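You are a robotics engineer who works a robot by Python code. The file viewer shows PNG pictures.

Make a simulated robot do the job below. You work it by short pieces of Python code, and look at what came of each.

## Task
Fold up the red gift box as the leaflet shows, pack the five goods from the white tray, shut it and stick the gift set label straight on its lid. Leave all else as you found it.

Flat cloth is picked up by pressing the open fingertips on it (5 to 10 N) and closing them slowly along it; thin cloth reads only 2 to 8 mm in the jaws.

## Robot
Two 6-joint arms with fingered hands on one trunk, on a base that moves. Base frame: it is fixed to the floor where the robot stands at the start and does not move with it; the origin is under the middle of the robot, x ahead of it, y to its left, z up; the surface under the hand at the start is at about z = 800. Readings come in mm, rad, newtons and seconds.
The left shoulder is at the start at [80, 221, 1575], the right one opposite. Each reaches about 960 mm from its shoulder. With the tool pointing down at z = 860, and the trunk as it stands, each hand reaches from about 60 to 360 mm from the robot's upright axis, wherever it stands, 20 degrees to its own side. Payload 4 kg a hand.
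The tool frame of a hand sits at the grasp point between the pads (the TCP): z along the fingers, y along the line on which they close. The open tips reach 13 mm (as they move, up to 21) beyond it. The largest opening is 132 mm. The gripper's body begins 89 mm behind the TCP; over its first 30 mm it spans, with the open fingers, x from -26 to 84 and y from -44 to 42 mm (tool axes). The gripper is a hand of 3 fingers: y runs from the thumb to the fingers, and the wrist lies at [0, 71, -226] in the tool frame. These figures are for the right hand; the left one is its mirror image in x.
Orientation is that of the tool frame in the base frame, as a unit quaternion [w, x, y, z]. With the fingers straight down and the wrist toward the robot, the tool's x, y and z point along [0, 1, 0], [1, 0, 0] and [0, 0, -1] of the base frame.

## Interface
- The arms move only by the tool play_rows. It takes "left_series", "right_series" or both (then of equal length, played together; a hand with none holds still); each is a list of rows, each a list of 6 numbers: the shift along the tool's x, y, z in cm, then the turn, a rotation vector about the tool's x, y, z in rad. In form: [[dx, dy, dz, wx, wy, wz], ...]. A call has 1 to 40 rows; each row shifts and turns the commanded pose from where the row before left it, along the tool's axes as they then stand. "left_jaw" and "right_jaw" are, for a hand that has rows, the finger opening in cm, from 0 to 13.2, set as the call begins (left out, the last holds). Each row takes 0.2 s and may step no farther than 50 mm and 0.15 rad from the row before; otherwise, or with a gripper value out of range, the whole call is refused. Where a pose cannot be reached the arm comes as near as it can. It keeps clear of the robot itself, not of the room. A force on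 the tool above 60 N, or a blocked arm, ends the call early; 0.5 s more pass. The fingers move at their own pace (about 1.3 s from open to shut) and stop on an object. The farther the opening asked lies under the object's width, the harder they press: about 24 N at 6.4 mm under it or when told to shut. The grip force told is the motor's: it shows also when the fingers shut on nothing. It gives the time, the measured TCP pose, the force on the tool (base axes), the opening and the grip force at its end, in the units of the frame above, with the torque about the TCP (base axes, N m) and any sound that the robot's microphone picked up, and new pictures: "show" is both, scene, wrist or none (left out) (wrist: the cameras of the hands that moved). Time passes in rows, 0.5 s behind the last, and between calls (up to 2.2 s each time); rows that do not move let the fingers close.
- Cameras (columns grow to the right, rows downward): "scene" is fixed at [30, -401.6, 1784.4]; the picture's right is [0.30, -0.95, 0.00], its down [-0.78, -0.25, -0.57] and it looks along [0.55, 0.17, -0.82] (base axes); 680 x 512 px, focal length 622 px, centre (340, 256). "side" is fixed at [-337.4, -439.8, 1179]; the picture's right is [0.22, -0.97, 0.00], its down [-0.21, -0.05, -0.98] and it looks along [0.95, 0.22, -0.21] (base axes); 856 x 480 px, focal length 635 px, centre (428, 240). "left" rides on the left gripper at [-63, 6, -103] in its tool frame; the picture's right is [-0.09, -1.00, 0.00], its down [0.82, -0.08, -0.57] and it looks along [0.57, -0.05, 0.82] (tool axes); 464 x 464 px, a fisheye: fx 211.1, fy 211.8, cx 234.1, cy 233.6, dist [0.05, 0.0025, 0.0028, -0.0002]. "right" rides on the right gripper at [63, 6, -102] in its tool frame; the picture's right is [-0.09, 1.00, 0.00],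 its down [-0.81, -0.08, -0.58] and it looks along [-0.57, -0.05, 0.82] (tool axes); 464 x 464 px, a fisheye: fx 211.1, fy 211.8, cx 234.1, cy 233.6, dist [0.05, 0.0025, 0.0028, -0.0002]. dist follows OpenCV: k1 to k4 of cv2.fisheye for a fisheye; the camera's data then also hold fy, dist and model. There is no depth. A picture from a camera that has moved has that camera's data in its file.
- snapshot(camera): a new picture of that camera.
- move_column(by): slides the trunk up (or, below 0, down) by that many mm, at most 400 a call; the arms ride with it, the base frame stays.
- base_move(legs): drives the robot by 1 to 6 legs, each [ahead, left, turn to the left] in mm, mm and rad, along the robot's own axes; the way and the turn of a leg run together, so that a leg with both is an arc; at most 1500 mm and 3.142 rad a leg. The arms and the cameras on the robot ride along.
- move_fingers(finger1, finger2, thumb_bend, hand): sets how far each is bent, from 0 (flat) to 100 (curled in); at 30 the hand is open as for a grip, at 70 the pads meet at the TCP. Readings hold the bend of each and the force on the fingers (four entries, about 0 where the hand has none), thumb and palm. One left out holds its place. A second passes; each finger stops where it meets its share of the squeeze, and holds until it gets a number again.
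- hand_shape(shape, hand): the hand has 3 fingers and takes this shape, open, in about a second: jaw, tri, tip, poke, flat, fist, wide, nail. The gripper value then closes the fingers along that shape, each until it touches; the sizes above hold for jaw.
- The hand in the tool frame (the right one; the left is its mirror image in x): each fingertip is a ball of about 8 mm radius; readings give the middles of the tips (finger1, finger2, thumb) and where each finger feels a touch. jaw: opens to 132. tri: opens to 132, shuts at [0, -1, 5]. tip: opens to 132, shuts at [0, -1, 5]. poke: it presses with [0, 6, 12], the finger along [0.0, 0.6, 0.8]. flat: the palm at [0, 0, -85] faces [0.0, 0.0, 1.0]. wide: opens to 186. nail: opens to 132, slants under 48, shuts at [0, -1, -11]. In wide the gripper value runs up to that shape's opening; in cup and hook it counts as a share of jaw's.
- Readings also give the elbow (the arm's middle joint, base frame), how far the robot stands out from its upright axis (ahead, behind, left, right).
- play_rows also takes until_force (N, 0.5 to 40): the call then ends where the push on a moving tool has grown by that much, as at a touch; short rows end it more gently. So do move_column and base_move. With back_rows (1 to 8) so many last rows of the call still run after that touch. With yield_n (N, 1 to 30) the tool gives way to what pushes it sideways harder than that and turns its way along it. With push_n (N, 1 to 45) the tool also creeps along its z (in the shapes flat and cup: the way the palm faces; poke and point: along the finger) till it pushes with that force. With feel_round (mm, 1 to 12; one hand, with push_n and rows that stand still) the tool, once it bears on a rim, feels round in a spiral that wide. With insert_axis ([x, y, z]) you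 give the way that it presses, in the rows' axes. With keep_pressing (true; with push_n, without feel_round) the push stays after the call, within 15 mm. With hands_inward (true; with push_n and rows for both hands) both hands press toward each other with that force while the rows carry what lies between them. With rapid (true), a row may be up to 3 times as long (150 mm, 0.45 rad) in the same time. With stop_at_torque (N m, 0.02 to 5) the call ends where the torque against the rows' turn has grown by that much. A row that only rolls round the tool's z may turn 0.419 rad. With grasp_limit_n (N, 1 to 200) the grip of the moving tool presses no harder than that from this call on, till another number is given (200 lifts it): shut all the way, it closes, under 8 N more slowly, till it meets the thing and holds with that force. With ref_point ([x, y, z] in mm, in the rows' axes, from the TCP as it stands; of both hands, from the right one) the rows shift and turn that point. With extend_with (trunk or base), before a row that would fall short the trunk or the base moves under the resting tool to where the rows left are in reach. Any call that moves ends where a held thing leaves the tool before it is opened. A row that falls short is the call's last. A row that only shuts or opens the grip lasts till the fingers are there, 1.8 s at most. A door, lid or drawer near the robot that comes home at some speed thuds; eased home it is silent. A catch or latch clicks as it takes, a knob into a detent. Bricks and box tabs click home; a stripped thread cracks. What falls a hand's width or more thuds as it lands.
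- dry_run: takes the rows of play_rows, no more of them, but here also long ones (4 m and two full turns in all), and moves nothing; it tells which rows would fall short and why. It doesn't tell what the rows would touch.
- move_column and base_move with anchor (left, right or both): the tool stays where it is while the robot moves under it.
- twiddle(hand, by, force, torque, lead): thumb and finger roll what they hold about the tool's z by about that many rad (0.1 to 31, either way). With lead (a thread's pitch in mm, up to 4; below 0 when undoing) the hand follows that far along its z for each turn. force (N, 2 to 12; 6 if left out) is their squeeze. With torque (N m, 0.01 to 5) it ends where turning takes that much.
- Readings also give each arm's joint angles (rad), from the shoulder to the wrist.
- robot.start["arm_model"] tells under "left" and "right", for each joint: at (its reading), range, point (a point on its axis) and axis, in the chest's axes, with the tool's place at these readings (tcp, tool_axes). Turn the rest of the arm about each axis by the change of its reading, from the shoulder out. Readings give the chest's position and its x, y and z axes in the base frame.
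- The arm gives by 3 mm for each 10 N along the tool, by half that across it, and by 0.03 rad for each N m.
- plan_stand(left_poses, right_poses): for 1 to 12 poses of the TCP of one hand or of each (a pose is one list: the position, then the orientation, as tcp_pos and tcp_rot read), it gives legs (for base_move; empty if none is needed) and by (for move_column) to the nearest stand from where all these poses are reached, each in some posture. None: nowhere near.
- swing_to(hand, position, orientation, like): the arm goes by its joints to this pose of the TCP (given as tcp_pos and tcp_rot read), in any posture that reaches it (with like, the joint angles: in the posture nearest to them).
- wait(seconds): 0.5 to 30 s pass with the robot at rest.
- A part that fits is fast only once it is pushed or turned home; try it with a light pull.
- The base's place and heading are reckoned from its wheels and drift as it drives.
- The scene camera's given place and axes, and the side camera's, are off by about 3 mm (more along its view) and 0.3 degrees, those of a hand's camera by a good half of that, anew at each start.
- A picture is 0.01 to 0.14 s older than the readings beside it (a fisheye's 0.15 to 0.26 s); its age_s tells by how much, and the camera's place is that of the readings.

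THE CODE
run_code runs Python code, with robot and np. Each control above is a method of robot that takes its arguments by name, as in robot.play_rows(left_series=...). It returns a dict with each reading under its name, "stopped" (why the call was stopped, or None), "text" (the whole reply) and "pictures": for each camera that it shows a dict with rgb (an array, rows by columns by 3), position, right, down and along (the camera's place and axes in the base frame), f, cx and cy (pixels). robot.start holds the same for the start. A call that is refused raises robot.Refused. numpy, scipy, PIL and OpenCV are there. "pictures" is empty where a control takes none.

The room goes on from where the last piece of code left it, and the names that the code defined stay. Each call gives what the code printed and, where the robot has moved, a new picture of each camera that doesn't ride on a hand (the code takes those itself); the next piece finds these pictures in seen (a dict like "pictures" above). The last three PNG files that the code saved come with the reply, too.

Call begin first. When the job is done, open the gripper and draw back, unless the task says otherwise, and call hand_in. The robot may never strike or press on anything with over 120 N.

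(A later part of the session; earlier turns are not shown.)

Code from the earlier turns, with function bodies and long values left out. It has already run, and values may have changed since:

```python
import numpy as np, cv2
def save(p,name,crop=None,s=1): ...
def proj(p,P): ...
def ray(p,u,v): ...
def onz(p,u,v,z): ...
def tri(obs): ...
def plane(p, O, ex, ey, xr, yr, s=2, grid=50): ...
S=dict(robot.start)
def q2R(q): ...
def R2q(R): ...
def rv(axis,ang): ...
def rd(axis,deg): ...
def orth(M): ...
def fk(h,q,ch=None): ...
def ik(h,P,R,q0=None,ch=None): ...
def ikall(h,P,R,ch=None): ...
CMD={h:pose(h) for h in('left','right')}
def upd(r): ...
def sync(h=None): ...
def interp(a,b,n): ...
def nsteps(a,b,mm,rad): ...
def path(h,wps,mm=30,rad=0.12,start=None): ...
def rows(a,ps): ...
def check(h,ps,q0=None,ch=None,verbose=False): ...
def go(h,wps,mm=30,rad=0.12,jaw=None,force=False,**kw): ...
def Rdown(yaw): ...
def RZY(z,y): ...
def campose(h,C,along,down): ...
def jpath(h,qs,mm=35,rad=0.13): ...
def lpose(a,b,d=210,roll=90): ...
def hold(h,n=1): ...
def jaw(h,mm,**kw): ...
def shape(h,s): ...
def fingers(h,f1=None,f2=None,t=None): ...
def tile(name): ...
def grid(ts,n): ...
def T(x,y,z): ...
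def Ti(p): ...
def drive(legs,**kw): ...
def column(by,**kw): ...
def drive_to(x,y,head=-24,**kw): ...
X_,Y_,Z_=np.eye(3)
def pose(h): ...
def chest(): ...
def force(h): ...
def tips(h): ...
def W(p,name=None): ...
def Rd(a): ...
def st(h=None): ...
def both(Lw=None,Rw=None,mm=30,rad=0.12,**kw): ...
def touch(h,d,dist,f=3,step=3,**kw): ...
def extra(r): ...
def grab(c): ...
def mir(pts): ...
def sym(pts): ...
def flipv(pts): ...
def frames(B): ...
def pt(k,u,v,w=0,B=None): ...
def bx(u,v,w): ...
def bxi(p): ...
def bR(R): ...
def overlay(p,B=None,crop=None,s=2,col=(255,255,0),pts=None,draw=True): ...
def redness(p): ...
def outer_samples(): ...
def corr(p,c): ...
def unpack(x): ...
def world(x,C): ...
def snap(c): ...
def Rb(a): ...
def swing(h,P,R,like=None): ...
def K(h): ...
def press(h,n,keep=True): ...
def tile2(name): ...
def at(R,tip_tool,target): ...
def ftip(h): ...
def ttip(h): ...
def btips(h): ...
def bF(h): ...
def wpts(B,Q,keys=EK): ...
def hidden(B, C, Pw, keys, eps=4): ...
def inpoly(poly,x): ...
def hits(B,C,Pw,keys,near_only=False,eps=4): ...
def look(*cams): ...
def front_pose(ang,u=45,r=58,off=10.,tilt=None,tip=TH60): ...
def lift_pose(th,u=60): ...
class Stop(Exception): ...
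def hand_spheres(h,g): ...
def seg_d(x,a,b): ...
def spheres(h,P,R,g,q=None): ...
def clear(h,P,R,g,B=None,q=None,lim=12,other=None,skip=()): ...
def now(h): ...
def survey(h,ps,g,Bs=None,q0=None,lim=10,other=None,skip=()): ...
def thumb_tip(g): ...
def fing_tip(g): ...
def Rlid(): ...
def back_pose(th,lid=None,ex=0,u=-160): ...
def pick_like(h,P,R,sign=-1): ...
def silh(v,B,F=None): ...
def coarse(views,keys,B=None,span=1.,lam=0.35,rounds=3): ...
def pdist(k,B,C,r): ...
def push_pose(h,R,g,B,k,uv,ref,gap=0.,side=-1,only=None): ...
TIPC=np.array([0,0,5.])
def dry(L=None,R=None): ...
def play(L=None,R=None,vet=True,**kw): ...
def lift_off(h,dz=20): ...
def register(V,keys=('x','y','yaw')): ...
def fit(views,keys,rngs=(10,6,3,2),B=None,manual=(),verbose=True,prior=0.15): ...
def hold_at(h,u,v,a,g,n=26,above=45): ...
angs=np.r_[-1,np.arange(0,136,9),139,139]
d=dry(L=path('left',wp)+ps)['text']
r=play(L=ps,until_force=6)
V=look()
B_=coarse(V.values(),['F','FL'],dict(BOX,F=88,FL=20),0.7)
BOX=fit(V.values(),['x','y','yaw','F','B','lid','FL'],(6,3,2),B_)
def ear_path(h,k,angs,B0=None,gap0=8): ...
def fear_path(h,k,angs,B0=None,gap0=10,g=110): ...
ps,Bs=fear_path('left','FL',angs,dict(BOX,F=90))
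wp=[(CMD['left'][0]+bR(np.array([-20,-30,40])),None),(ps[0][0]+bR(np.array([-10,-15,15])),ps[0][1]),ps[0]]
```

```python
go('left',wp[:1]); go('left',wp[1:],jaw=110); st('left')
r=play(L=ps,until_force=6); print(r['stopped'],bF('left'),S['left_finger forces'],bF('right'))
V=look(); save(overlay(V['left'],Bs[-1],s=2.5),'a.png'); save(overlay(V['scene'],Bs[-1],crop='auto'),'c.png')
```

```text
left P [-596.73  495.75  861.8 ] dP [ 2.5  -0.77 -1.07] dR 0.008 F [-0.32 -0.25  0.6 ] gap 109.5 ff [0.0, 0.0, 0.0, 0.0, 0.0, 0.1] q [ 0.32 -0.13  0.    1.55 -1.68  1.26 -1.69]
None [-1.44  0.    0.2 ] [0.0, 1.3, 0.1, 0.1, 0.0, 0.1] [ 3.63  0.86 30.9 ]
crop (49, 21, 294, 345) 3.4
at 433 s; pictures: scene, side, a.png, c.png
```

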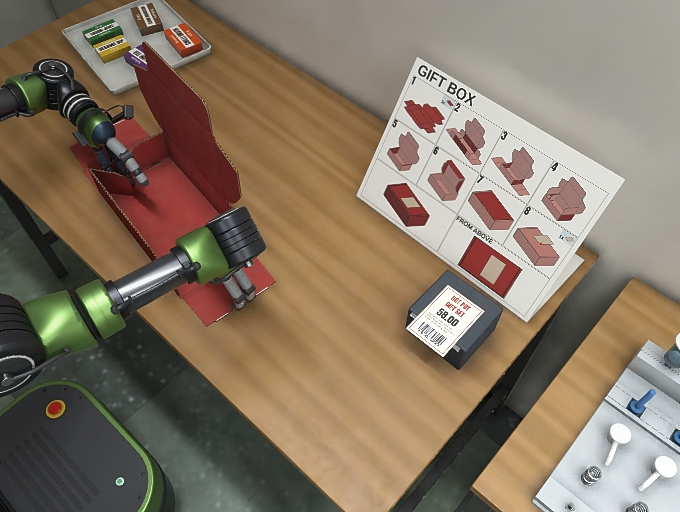

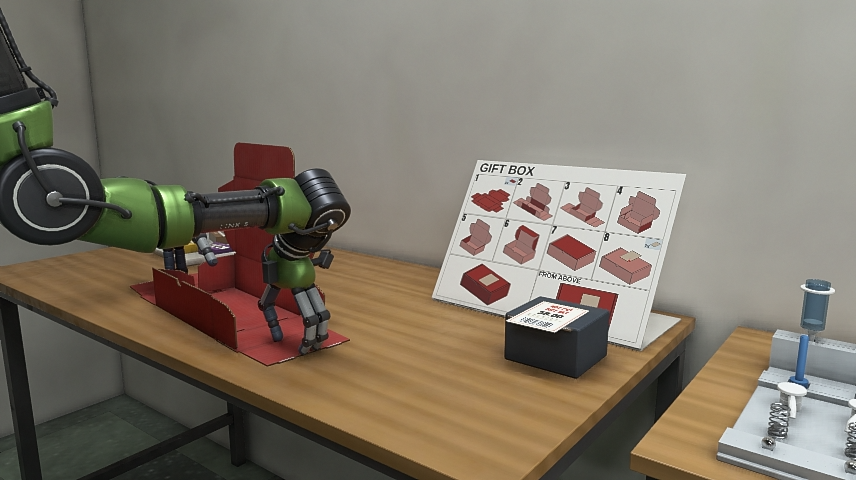

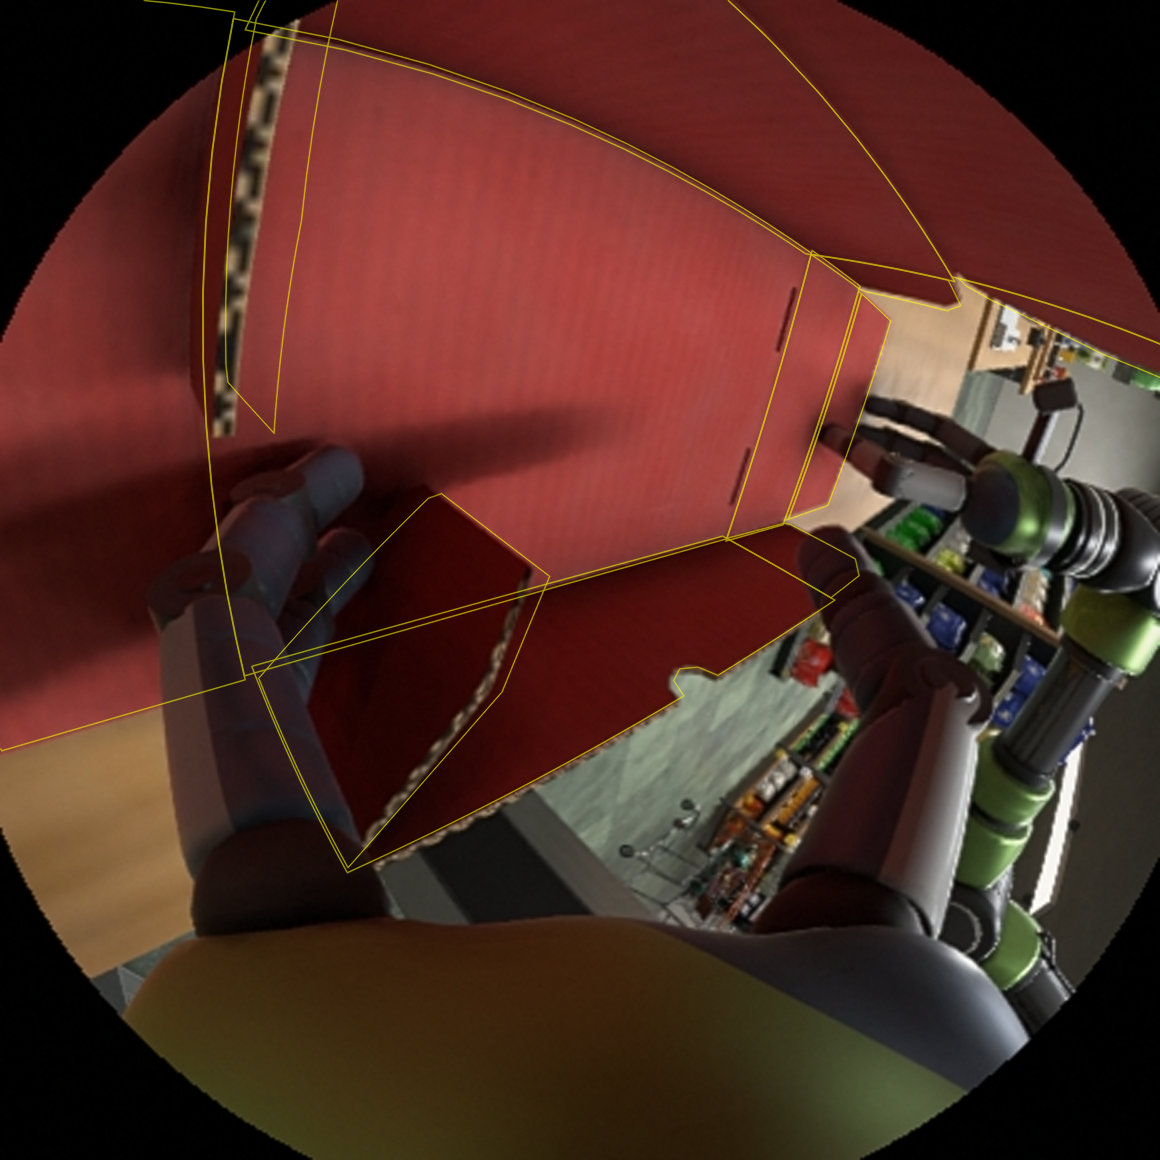

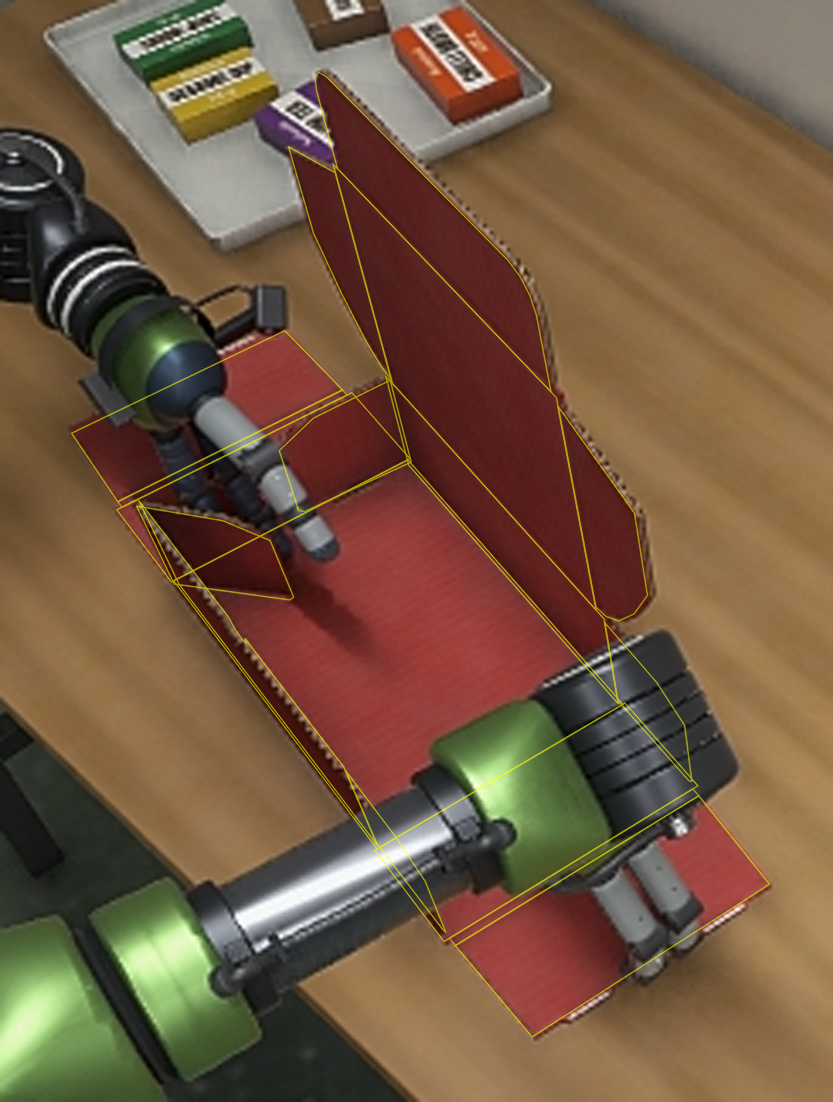

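```python
play(L=ps[::-1][2:11]); go('left',[(CMD['left'][0]+bR(np.array([-70,0,40])),None)]); play(L=hold('left',2))
V=look(); BOX.update(FL=92,BL=86); BOX=fit(V.values(),['x','y','yaw','F','B','lid'],(6,3,2),dict(BOX,F=88))
save(overlay(V['left'],s=2.5),'a.png')
hold_at('left',-243,-10,190,55,28,above=70)
lift_off('right',25)
ps,Bs=ear_path('right','BR',angs)
wp=[(bx(270,0,80),bR(rd(Y_,20)@Rd(-15))),(ps[0][0]+bR(np.array([60,0,15])),ps[0][1]),(ps[0][0]+bR(np.array([5,3,0])),ps[0][1])]
survey('right',path('right',wp,40,0.4),8); survey('right',ps[::2],8,Bs[::2],lim=6); print(dry(R=path('right',wp)+ps)['text'][:200])
```

```text
fit {'x': (-441.5, 0.2), 'y': (548.7, 0.1), 'yaw': (-9.3, 0.0), 'F': (89.3, 0.3), 'B': (86.5, 0.3), 'lid': (1.8, 0.5)} n [218, 185, 208, 31]
  >> stopped in row 5 (left hand): the force on the tool changed by as much as was asked; the commanded pose now lies on the row's line, as far along as the tool got []
left holds [-242.75   -8.42   16.9 ] [-0.27 -3.05 26.9 ]
  >> stopped in row 3 (right hand): the held thing left the tool; the commanded pose is now the measured one []
0 [258.  -4.  60.] e0 m0.29 [ 0.3  0.2  1.5  0.9 -1.7  1.5] {}
1 [270.  -0.  80.] e0 m0.34 [ 0.4  0.1  1.5  1.  -1.7  1.7] {}
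2 [264.  30.  71.] e0 m0.40 [ 0.4  0.2  1.3  1.1 -1.6  1.6] {}
3 [258.  59.  63.] e0 m0.45 [ 0.4  0.3  1.2  1.2 -1.6  1.5] {}
4 [251.  89.  54.] e0 m0.49 [ 0.4  0.4  0.9  1.3 -1.5  1.3] {}
5 [245. 119.  46.] e0 m0.33 [ 0.4  0.5  0.6  1.5 -1.5  1.1] {}
6 [218. 120.  38.] e0 m0.31 [ 0.4  0.5  0.5  1.5 -1.4  1.1] {}
7 [190. 122.  31.] e0 m0.27 [ 0.3  0.6  0.5  1.5 -1.4  1.1] {'fa2-table': 7.1, 'fa3-table': 8.1, 'fb2-table': 7.1, 'fb3-table': 8.1}
0 [185. 119.  31.] e0 m0.32 [ 0.3  0.5  0.5  1.5 -1.4  1.1] {}
1 [188.  97.  32.] e0 m0.52 [ 0.3  0.4  0.8  1.5 -1.4  1.2] {'fb2-BR': 0.0, 'fb3-BR': 1.0, 'fb2-SR': 5.8, 'fb2-TR': 5.5, 'fb2-IR': 5.7}
2 [185.  73.  34.] e0 m0.59 [ 0.3  0.3  0.9  1.5 -1.4  1.3] {'fb2-BR': 2.2, 'fb3-BR': -0.0, 't2-BR': 4.4}
3 [176.  53.  35.] e0 m0.63 [ 0.3  0.2  1.1  1.5 -1.4  1.3] {'fb3-BR': 0.5, 't2-BR': 0.0}
4 [166.  41.  36.] e0 m0.68 [ 0.3  0.1  1.2  1.5 -1.3  1.3] {'fb3-BR': 5.5, 't2-BR': 0.0}
5 [152.  30.  36.] e0 m0.75 [ 0.3  0.1  1.2  1.5 -1.3  1.4] {'t2-BR': -0.0}
6 [135.  24.  37.] e0 m0.82 [ 0.2  0.1  1.3  1.5 -1.2  1.4] {'t2-BR': -0.0}
7 [116.  24.  37.] e0 m0.89 [ 0.2  0.   1.3  1.5 -1.1  1.4] {'t2-BR': 0.0}
8 [99. 30. 36.] e0 m0.94 [ 0.1  0.1  1.3  1.5 -1.1  1.4] {'t2-BR': 0.0}
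9 [95. 32. 36.] e0 m0.95 [ 0.1  0.1  1.3  1.5 -1.1  1.4] {'t2-BR': -0.0}
every row is in reach
right fingertips at the last pose, as now bent (base frame): [[642.0, 61.0, 810.0], [629.0, 81.0, 809.0], [682.0, 100.0, 857.0]]
at 445 s; pictures: scene, side, a.png
```

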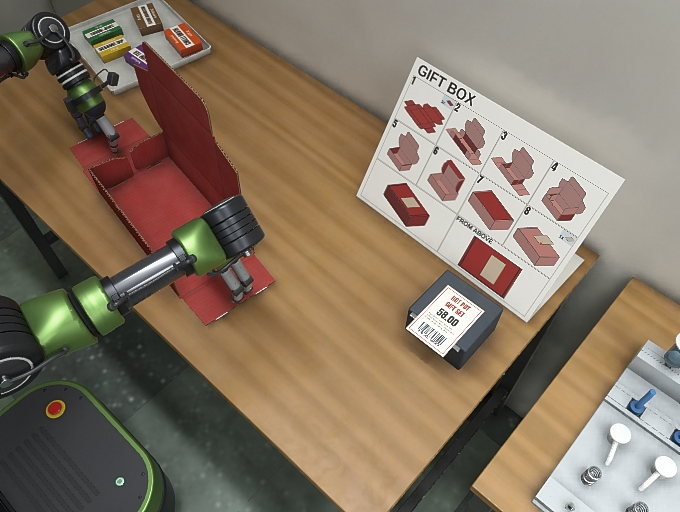

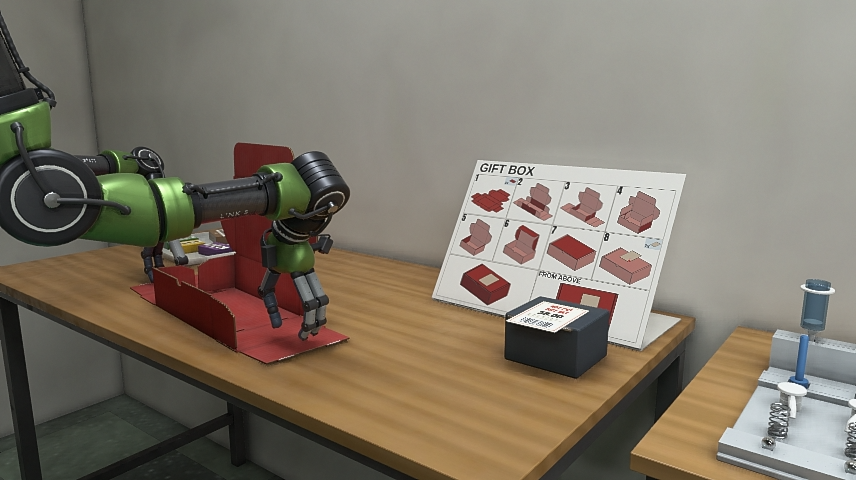

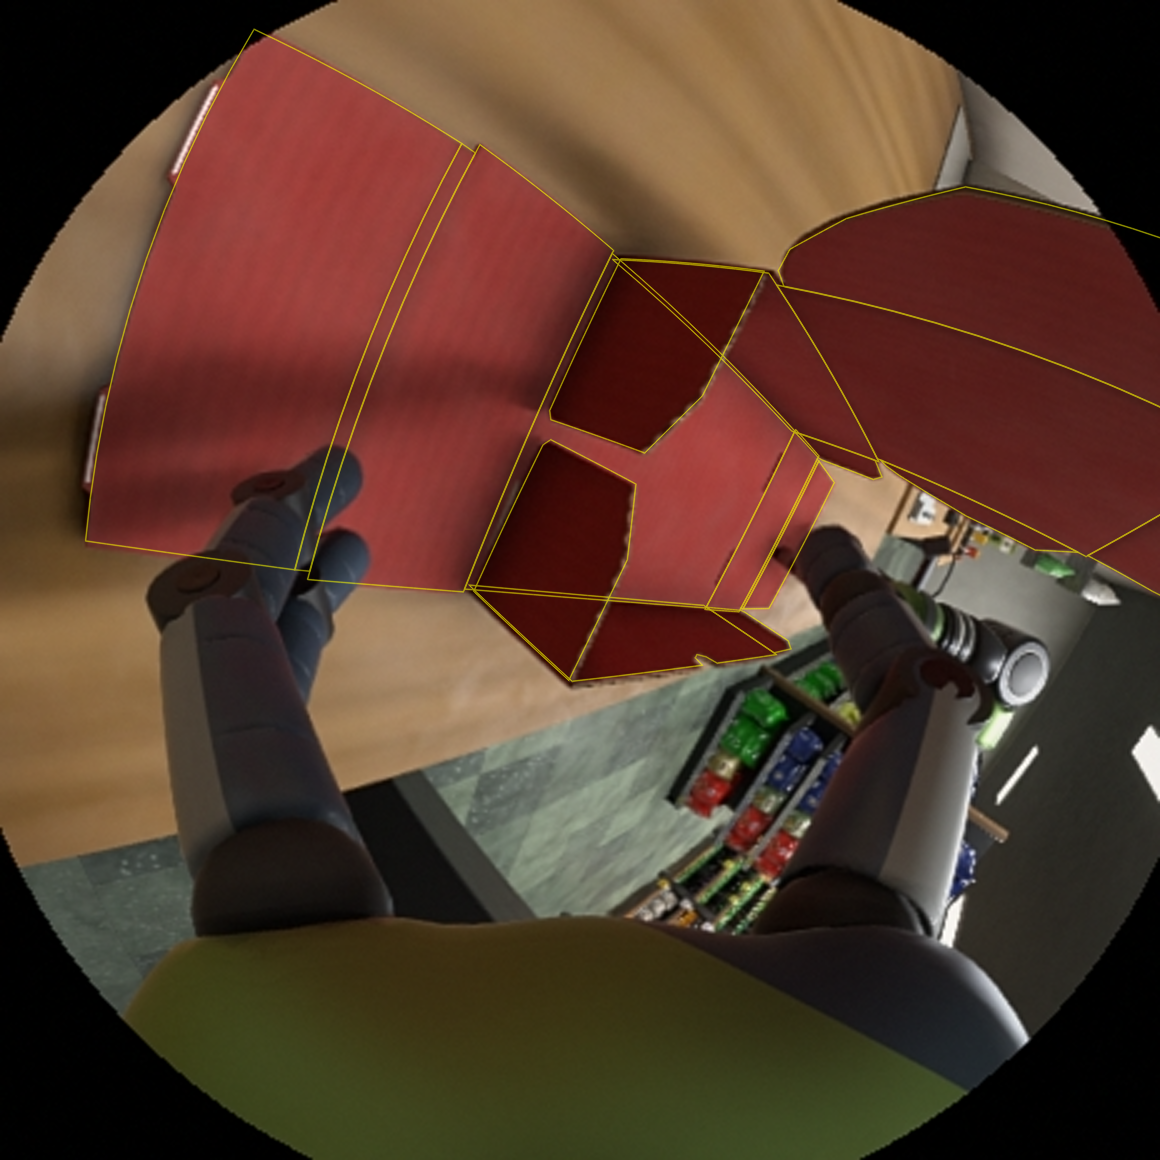

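```python
angs=np.r_[-1,np.arange(0,136,9),141,141]
ps,Bs=ear_path('right','BR',angs)
go('right',wp,jaw=8); play(R=hold('right',2))
r=play(R=ps,until_force=7); print(r['stopped'],bF('right'),S['right_finger forces'])
assert not r['stopped']
save(overlay(snap('right'),Bs[-1],s=2),'a.png')
play(R=ps[::-1][2:11]); go('right',[(bx(215,-10,70),None)])
BOX['BR']=90
ps,Bs=fear_path('right','FR',np.r_[-1,np.arange(0,136,9),138,138])
wp=[(bx(250,-40,90),None),(ps[0][0]+bR(np.array([60,-15,25])),ps[0][1]),(ps[0][0]+bR(np.array([10,-10,5])),ps[0][1]),ps[0]]
survey('right',path('right',wp,40,0.4),110); survey('right',ps[::3],110,Bs[::3],lim=5); d=dry(R=path('right',wp)+ps)['text']; print(d[:200])
save(overlay(snap('right'),s=2),'b.png')
```

```text
None [ 2.62 -1.99  1.6 ] [0.0, 0.1, 0.1, 0.0, 3.0, 0.0]
0 [233. -25.  80.] e0 m0.46 [ 0.5 -0.   1.5  1.4 -1.6  1.5] {}
1 [250. -40.  90.] e0 m0.39 [ 0.6 -0.1  1.6  1.4 -1.6  1.5] {}
2 [230. -67.  89.] e0 m0.64 [ 0.5 -0.2  1.7  1.4 -1.4  1.5] {}
3 [209. -93.  88.] e0 m0.70 [ 0.4 -0.4  1.9  1.5 -1.1  1.5] {}
4 [184. -91.  78.] e0 m0.71 [ 0.3 -0.4  1.8  1.5 -0.9  1.5] {}
5 [159. -88.  68.] e0 m0.72 [ 0.2 -0.4  1.8  1.6 -0.8  1.4] {}
6 [149. -78.  63.] e0 m0.75 [ 0.1 -0.4  1.8  1.6 -0.8  1.4] {'fa3-FR': 10.0, 'fa3-table': 9.0, 'fb3-table': 9.0}
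0 [149. -78.  63.] e0 m0.75 [ 0.1 -0.4  1.8  1.6 -0.8  1.4] {}
1 [149. -47.  63.] e0 m0.83 [ 0.1 -0.3  1.7  1.6 -0.8  1.5] {'fa3-FR': -0.0}
2 [132. -27.  63.] e0 m0.95 [ 0.2 -0.2  1.6  1.5 -1.   1.5] {'fa3-FR': -0.0, 'fb3-FR': 4.3}
3 [108. -18.  63.] e0 m0.87 [ 0.2 -0.1  1.5  1.5 -1.1  1.5] {'fa3-FR': 2.4, 'fb3-FR': 0.0}
4 [ 85. -18.  63.] e0 m0.70 [ 0.1  0.   1.4  1.5 -1.3  1.4] {'fb3-FR': -0.0}
5 [ 63. -23.  63.] e0 m0.68 [ 0.1  0.1  1.3  1.5 -1.3  1.4] {'fb2-FR': 4.6, 'fb3-FR': -0.0}
6 [ 53. -26.  63.] e0 m0.70 [ 0.1  0.   1.4  1.5 -1.3  1.4] {'fb2-FR': 3.2, 'fb3-FR': -0.0}
right hand would fall short: row 6, 7, 8 (row 6: the arm would meet the robot's body; short by 6.0 mm and 0.035 rad; another posture of the arm reaches the last pose; with extend_with the robot looks
at 461 s; pictures: scene, side, a.png, b.png
```

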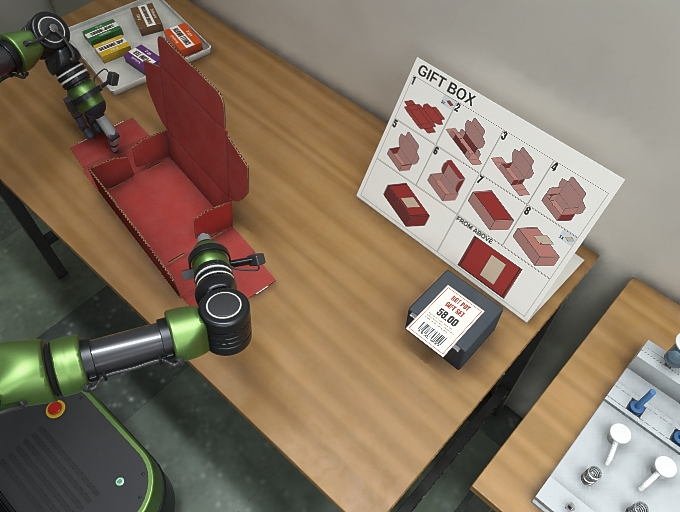

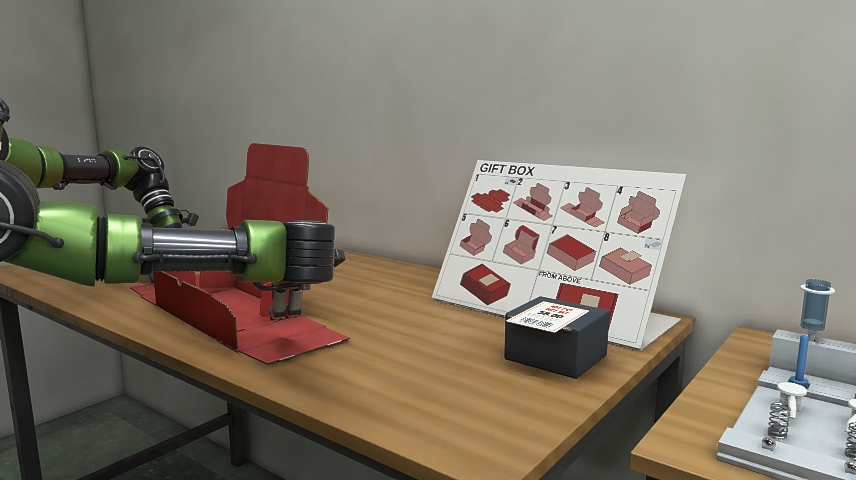

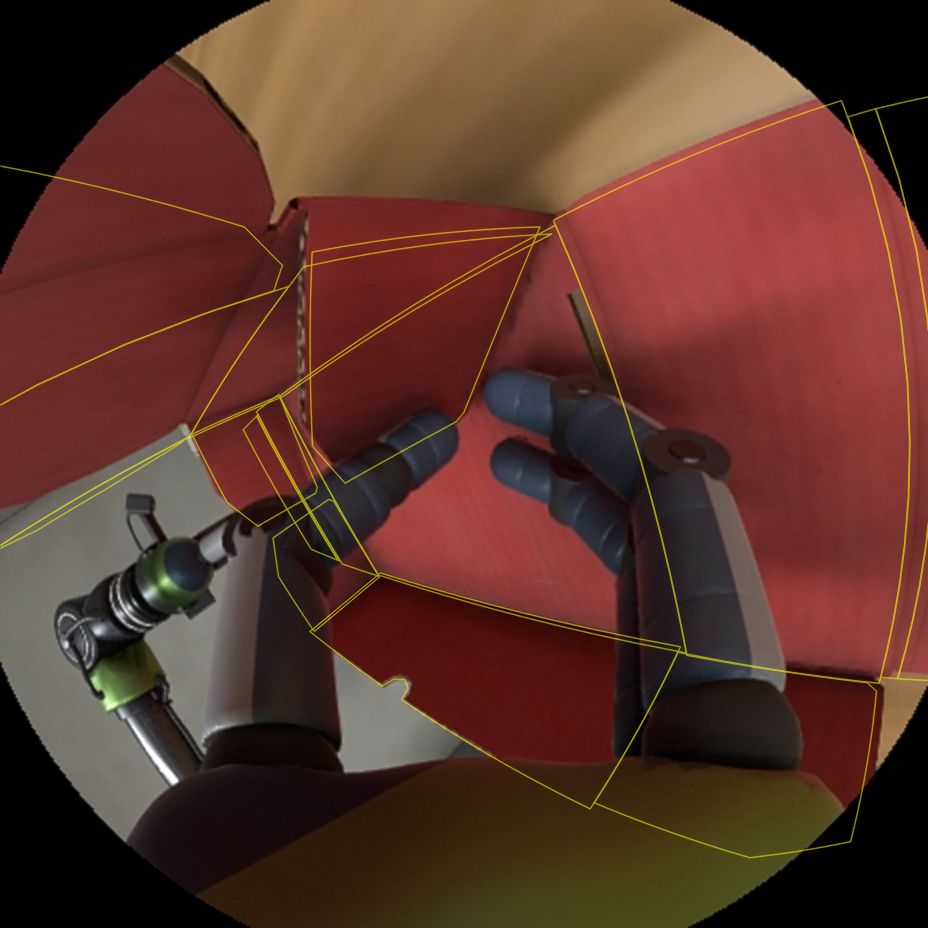

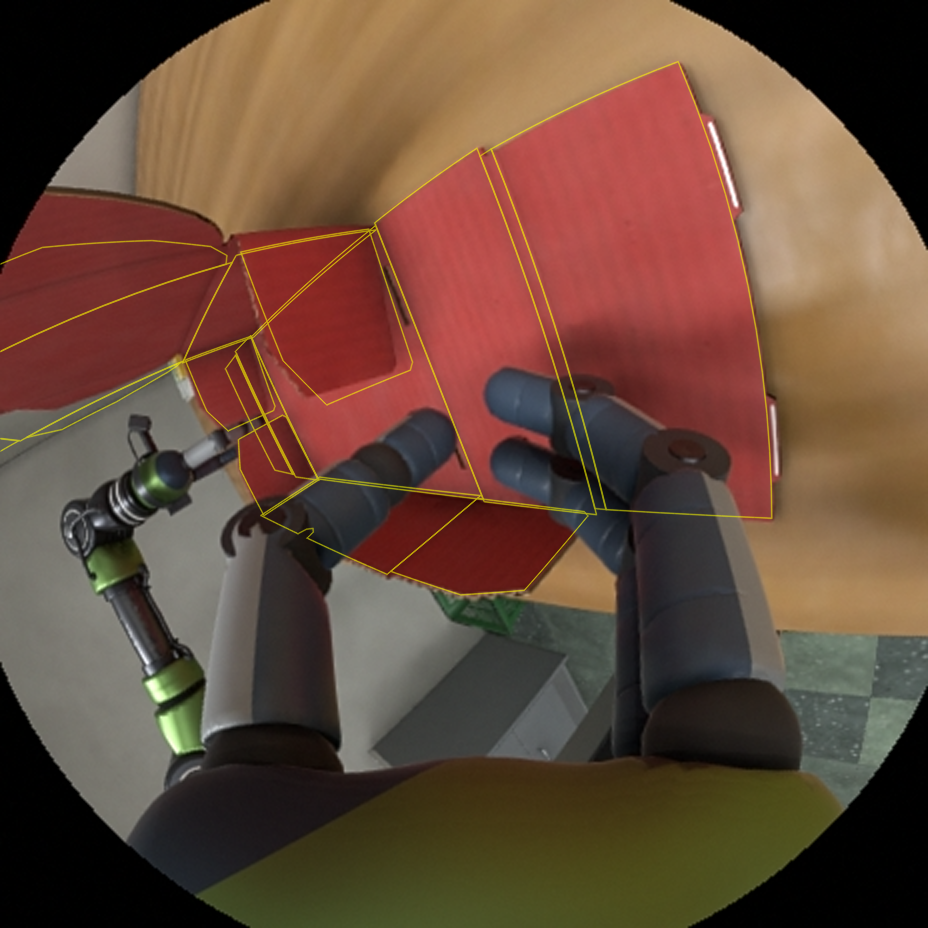

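```python
V=look(); BOX=fit(V.values(),['x','y','yaw','F','B','lid'],(10,6,3,2),dict(BOX,B=81,BR=96))
def fear_path(h,k,angs,B0=None,gap0=10,g=110,y0=25):
    s=-1 if h=='left' else 1; ps=[];Bs=[]
    for a in angs:
        yaw=np.interp(a,[20,110],[y0,0]); tilt=42
        R=bR(rd(Z_,-s*yaw)@rd(Y_,s*tilt)@Rd(180 if s<0 else 0))
        B=dict(B0 or BOX,**{k:max(a,0)}); r=np.interp(a,[0,60],[58,52])
        P,R=push_pose(h,R,g,B,k,(s*(122+r),-(81+15)),fing_tip(g),gap=gap0 if a<0 else 0,only=('fa','fb'))
        P[2]+=817-(P+R@fing_tip(g))[2]
        ps.append((P,R)); Bs.append(B)
    return ps,Bs
ps,Bs=fear_path('right','FR',np.r_[-1,np.arange(0,136,9),137,137])
wp=[(bx(240,-30,90),None),(ps[0][0]+bR(np.array([55,-5,25])),ps[0][1]),(ps[0][0]+bR(np.array([10,-5,5])),ps[0][1]),ps[0]]
survey('right',path('right',wp,40,0.4),110); survey('right',ps[::3],110,Bs[::3],lim=5); d=dry(R=path('right',wp)+ps)['text']; print(d[:200])
if 'every row' in d:
    go('right',wp[:1],jaw=110); go('right',wp[1:])
    r=play(R=ps,until_force=7); print(r['stopped'],bF('right'),S['right_finger forces'])
    assert not r['stopped']
    save(overlay(snap('right'),Bs[-1],s=2),'a.png')
    play(R=ps[::-1][2:11]); go('right',[(CMD['right'][0]+bR(np.array([70,0,40])),None)]); play(R=hold('right',2))
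    V=look(); BOX=fit(V.values(),['x','y','yaw','F','B','lid'],(10,6,3,2),dict(BOX,FR=92))
    save(overlay(V['right'],s=2.5),'b.png'); save(overlay(V['scene'],crop='auto'),'c.png')
```

```text
fit {'x': (-441.0, 0.2), 'y': (549.0, 0.2), 'yaw': (-9.4, 0.0), 'F': (89.3, 0.5), 'B': (80.6, 0.3), 'lid': (1.9, 0.4)} n [261, 187, 57, 139]
0 [240. -30.  90.] e0 m0.43 [ 0.5 -0.   1.5  1.4 -1.6  1.5] {}
1 [225. -53.  89.] e0 m0.47 [ 0.5 -0.1  1.6  1.4 -1.5  1.5] {}
2 [210. -75.  89.] e0 m0.51 [ 0.5 -0.2  1.7  1.4 -1.5  1.5] {}
3 [196. -98.  88.] e0 m0.57 [ 0.5 -0.3  1.8  1.4 -1.4  1.5] {}
4 [173. -98.  78.] e0 m0.65 [ 0.4 -0.3  1.7  1.5 -1.4  1.5] {}
5 [151. -98.  68.] e0 m0.74 [ 0.3 -0.3  1.7  1.5 -1.3  1.4] {}
6 [141. -93.  63.] e0 m0.78 [ 0.3 -0.3  1.7  1.5 -1.2  1.4] {'fa3-FR': 10.0, 'fa3-table': 9.0, 'fb3-table': 9.0}
0 [141. -93.  63.] e0 m0.78 [ 0.3 -0.3  1.7  1.5 -1.2  1.4] {}
1 [142. -63.  63.] e0 m0.79 [ 0.3 -0.2  1.6  1.5 -1.2  1.4] {'fa2-FR': 4.1, 'fa3-FR': -0.0}
2 [129. -40.  63.] e0 m0.69 [ 0.2 -0.1  1.5  1.5 -1.3  1.4] {'fa3-FR': -0.0}
3 [106. -27.  63.] e0 m0.61 [ 0.2  0.   1.4  1.5 -1.4  1.4] {'fa3-FR': 0.0, 'fb3-FR': 3.1}
4 [ 82. -26.  63.] e0 m0.54 [ 0.1  0.1  1.3  1.4 -1.5  1.4] {'fb3-FR': -0.0}
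5 [ 61. -29.  63.] e0 m0.54 [ 0.1  0.1  1.3  1.4 -1.5  1.4] {'fb3-FR': -0.0}
6 [ 53. -32.  63.] e0 m0.56 [ 0.1  0.1  1.3  1.5 -1.5  1.4] {'fb2-FR': 4.3, 'fb3-FR': -0.0}
every row is in reach
right fingertips at the last pose, as now bent (base frame): [[632.0, 143.0, 852.0], [612.0, 155.0, 851.0], [632.0, 164.0, 869.0]]
None [ 1.72  0.3  -0.4 ] [0.0, 1.4, 0.0, 0.0, 0.0, 0.0]
fit {'x': (-438.4, 0.3), 'y': (549.3, 0.1), 'yaw': (-9.4, 0.0), 'F': (87.9, 0.3), 'B': (80.9, 0.3), 'lid': (1.6, 0.4)} n [257, 193, 48, 150]
crop (49, 16, 295, 345) 3.3
at 475 s; pictures: scene, side, a.png, b.png, c.png
```

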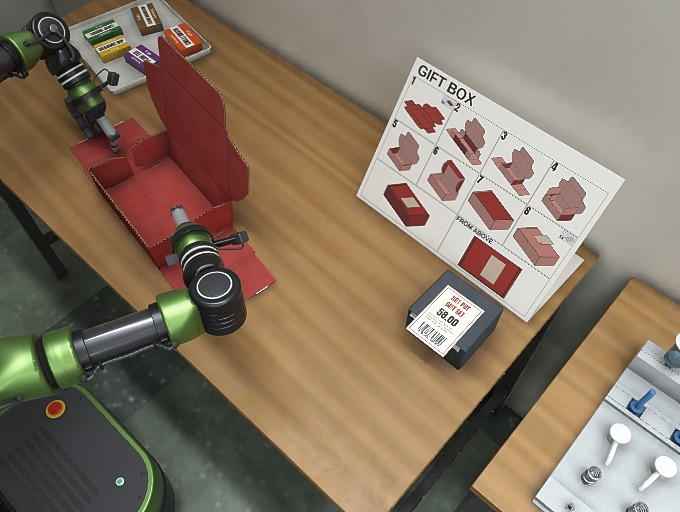

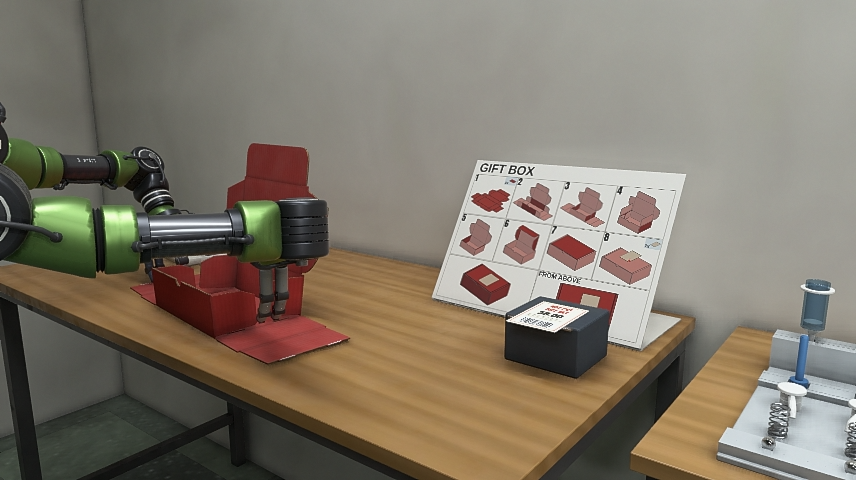

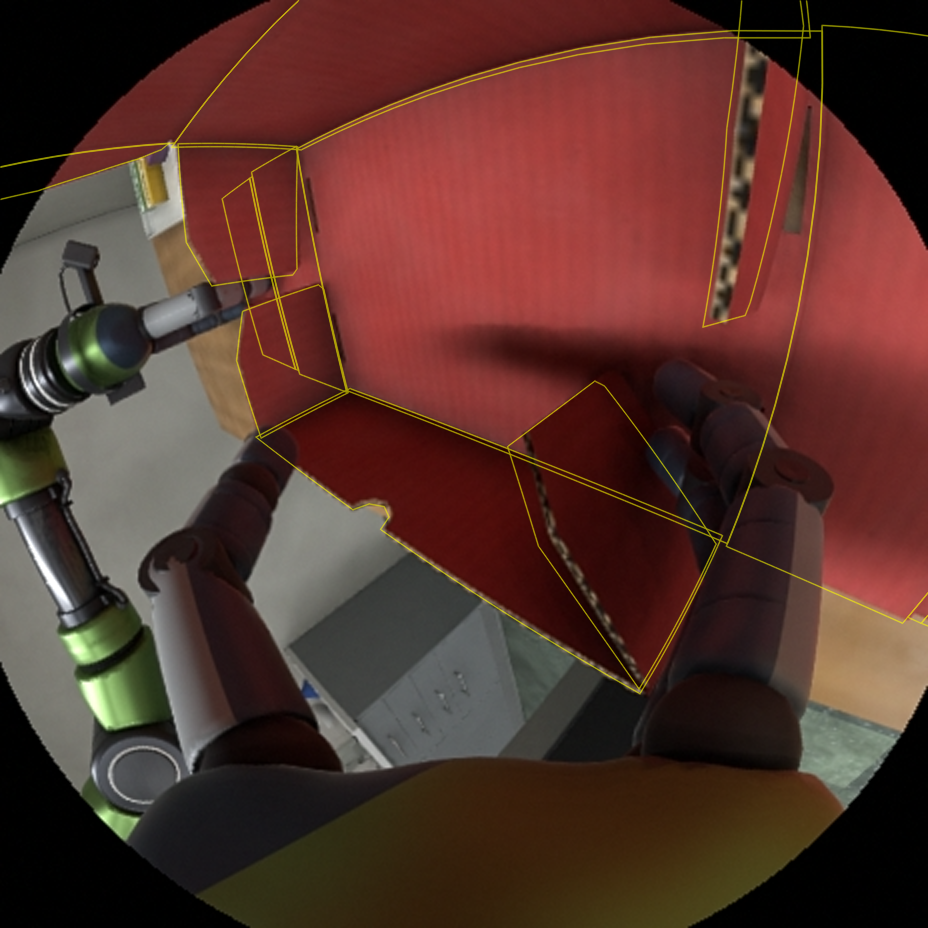

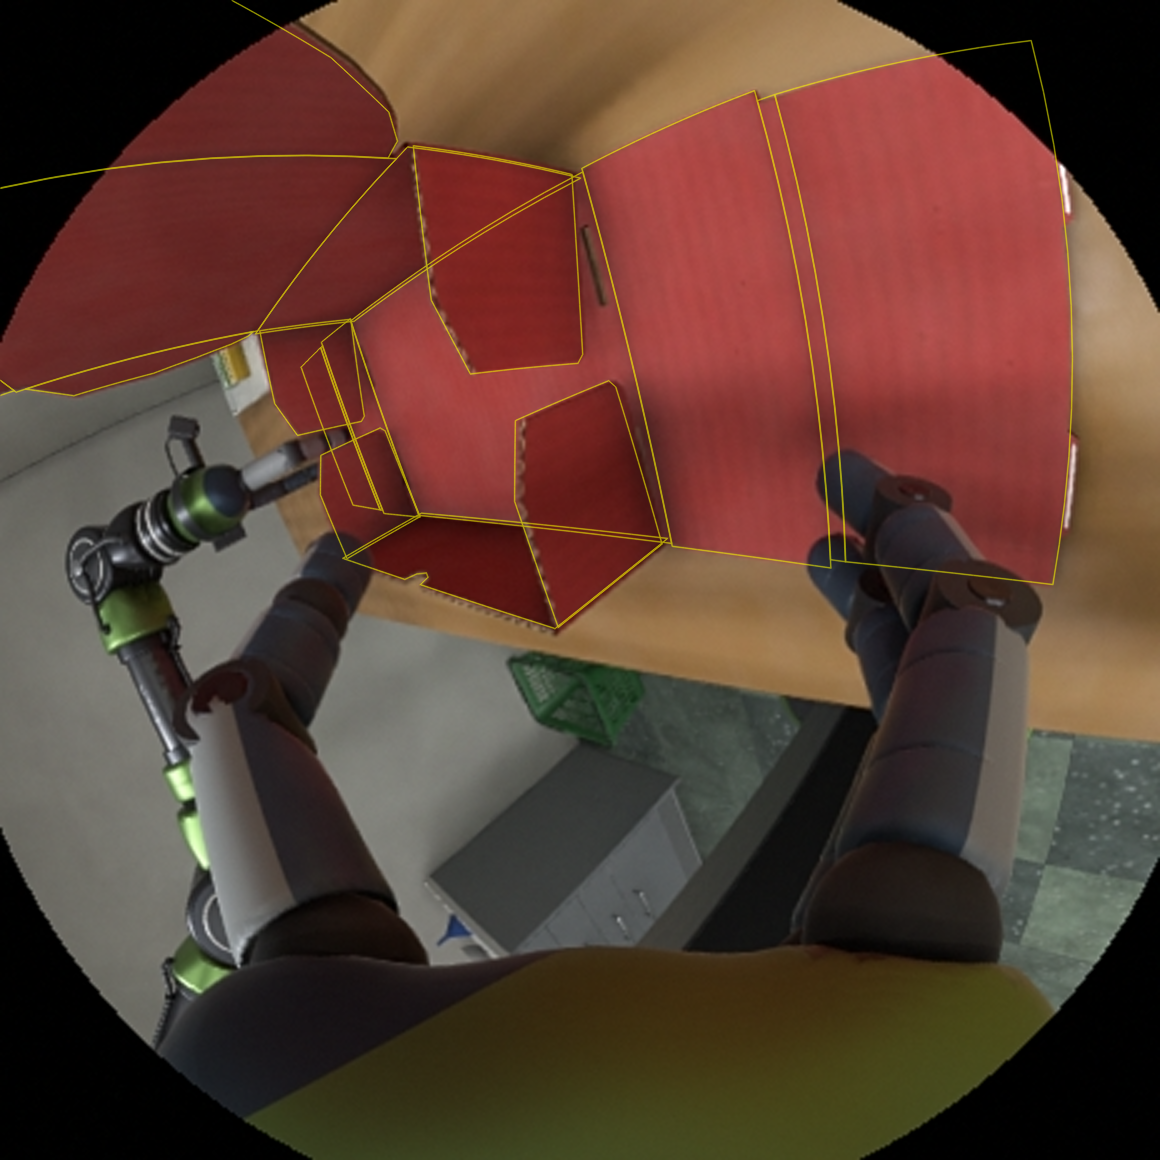

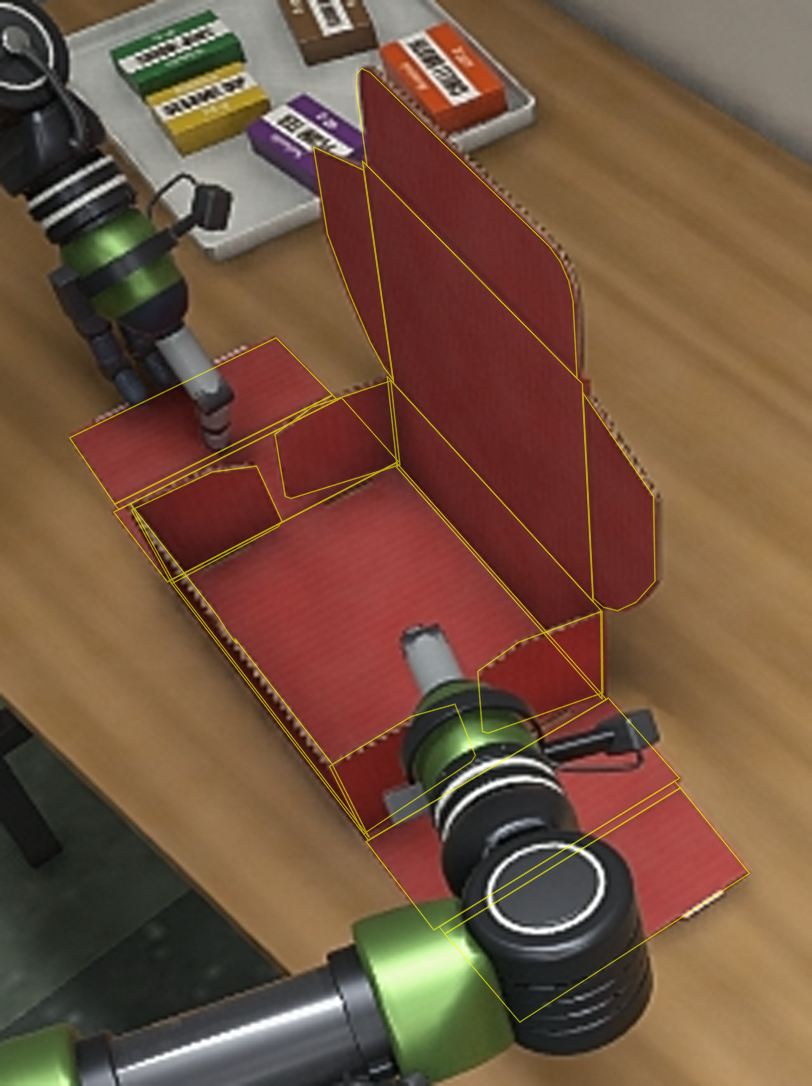

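```python
import inspect
V=look()
save(V['scene'],'s.png',s=2)
save(overlay(V['scene'],BOX,crop='auto',s=3),'o.png')
save(grid([overlay(V['left'],BOX,s=2),overlay(V['right'],BOX,s=2)],2),'w.png')
st()
```

```text
crop (49, 16, 295, 345) 3.3
left P [-682.08  581.    817.3 ] dP [0.28 1.33 0.4 ] dR 0.004 F [-1.23 -5.36 28.2 ] gap 55.1 ff [5.4, 6.6, 0.0, 0.1, 16.0, 0.0] q [ 0.18  0.39  0.    1.07 -2.46  1.59 -1.77]
right P [-263.71  489.78  901.3 ] dP [ 0.55  1.19 -1.57] dR 0.006 F [ 0.14  0.17 -0.1 ] gap 109.2 ff [0.0, 0.0, 0.0, 0.1, 0.0, 0.0] q [ 0.4  -0.02  0.    1.55  1.44 -1.58  1.53]
at 475 s; pictures: s.png, o.png, w.png
```

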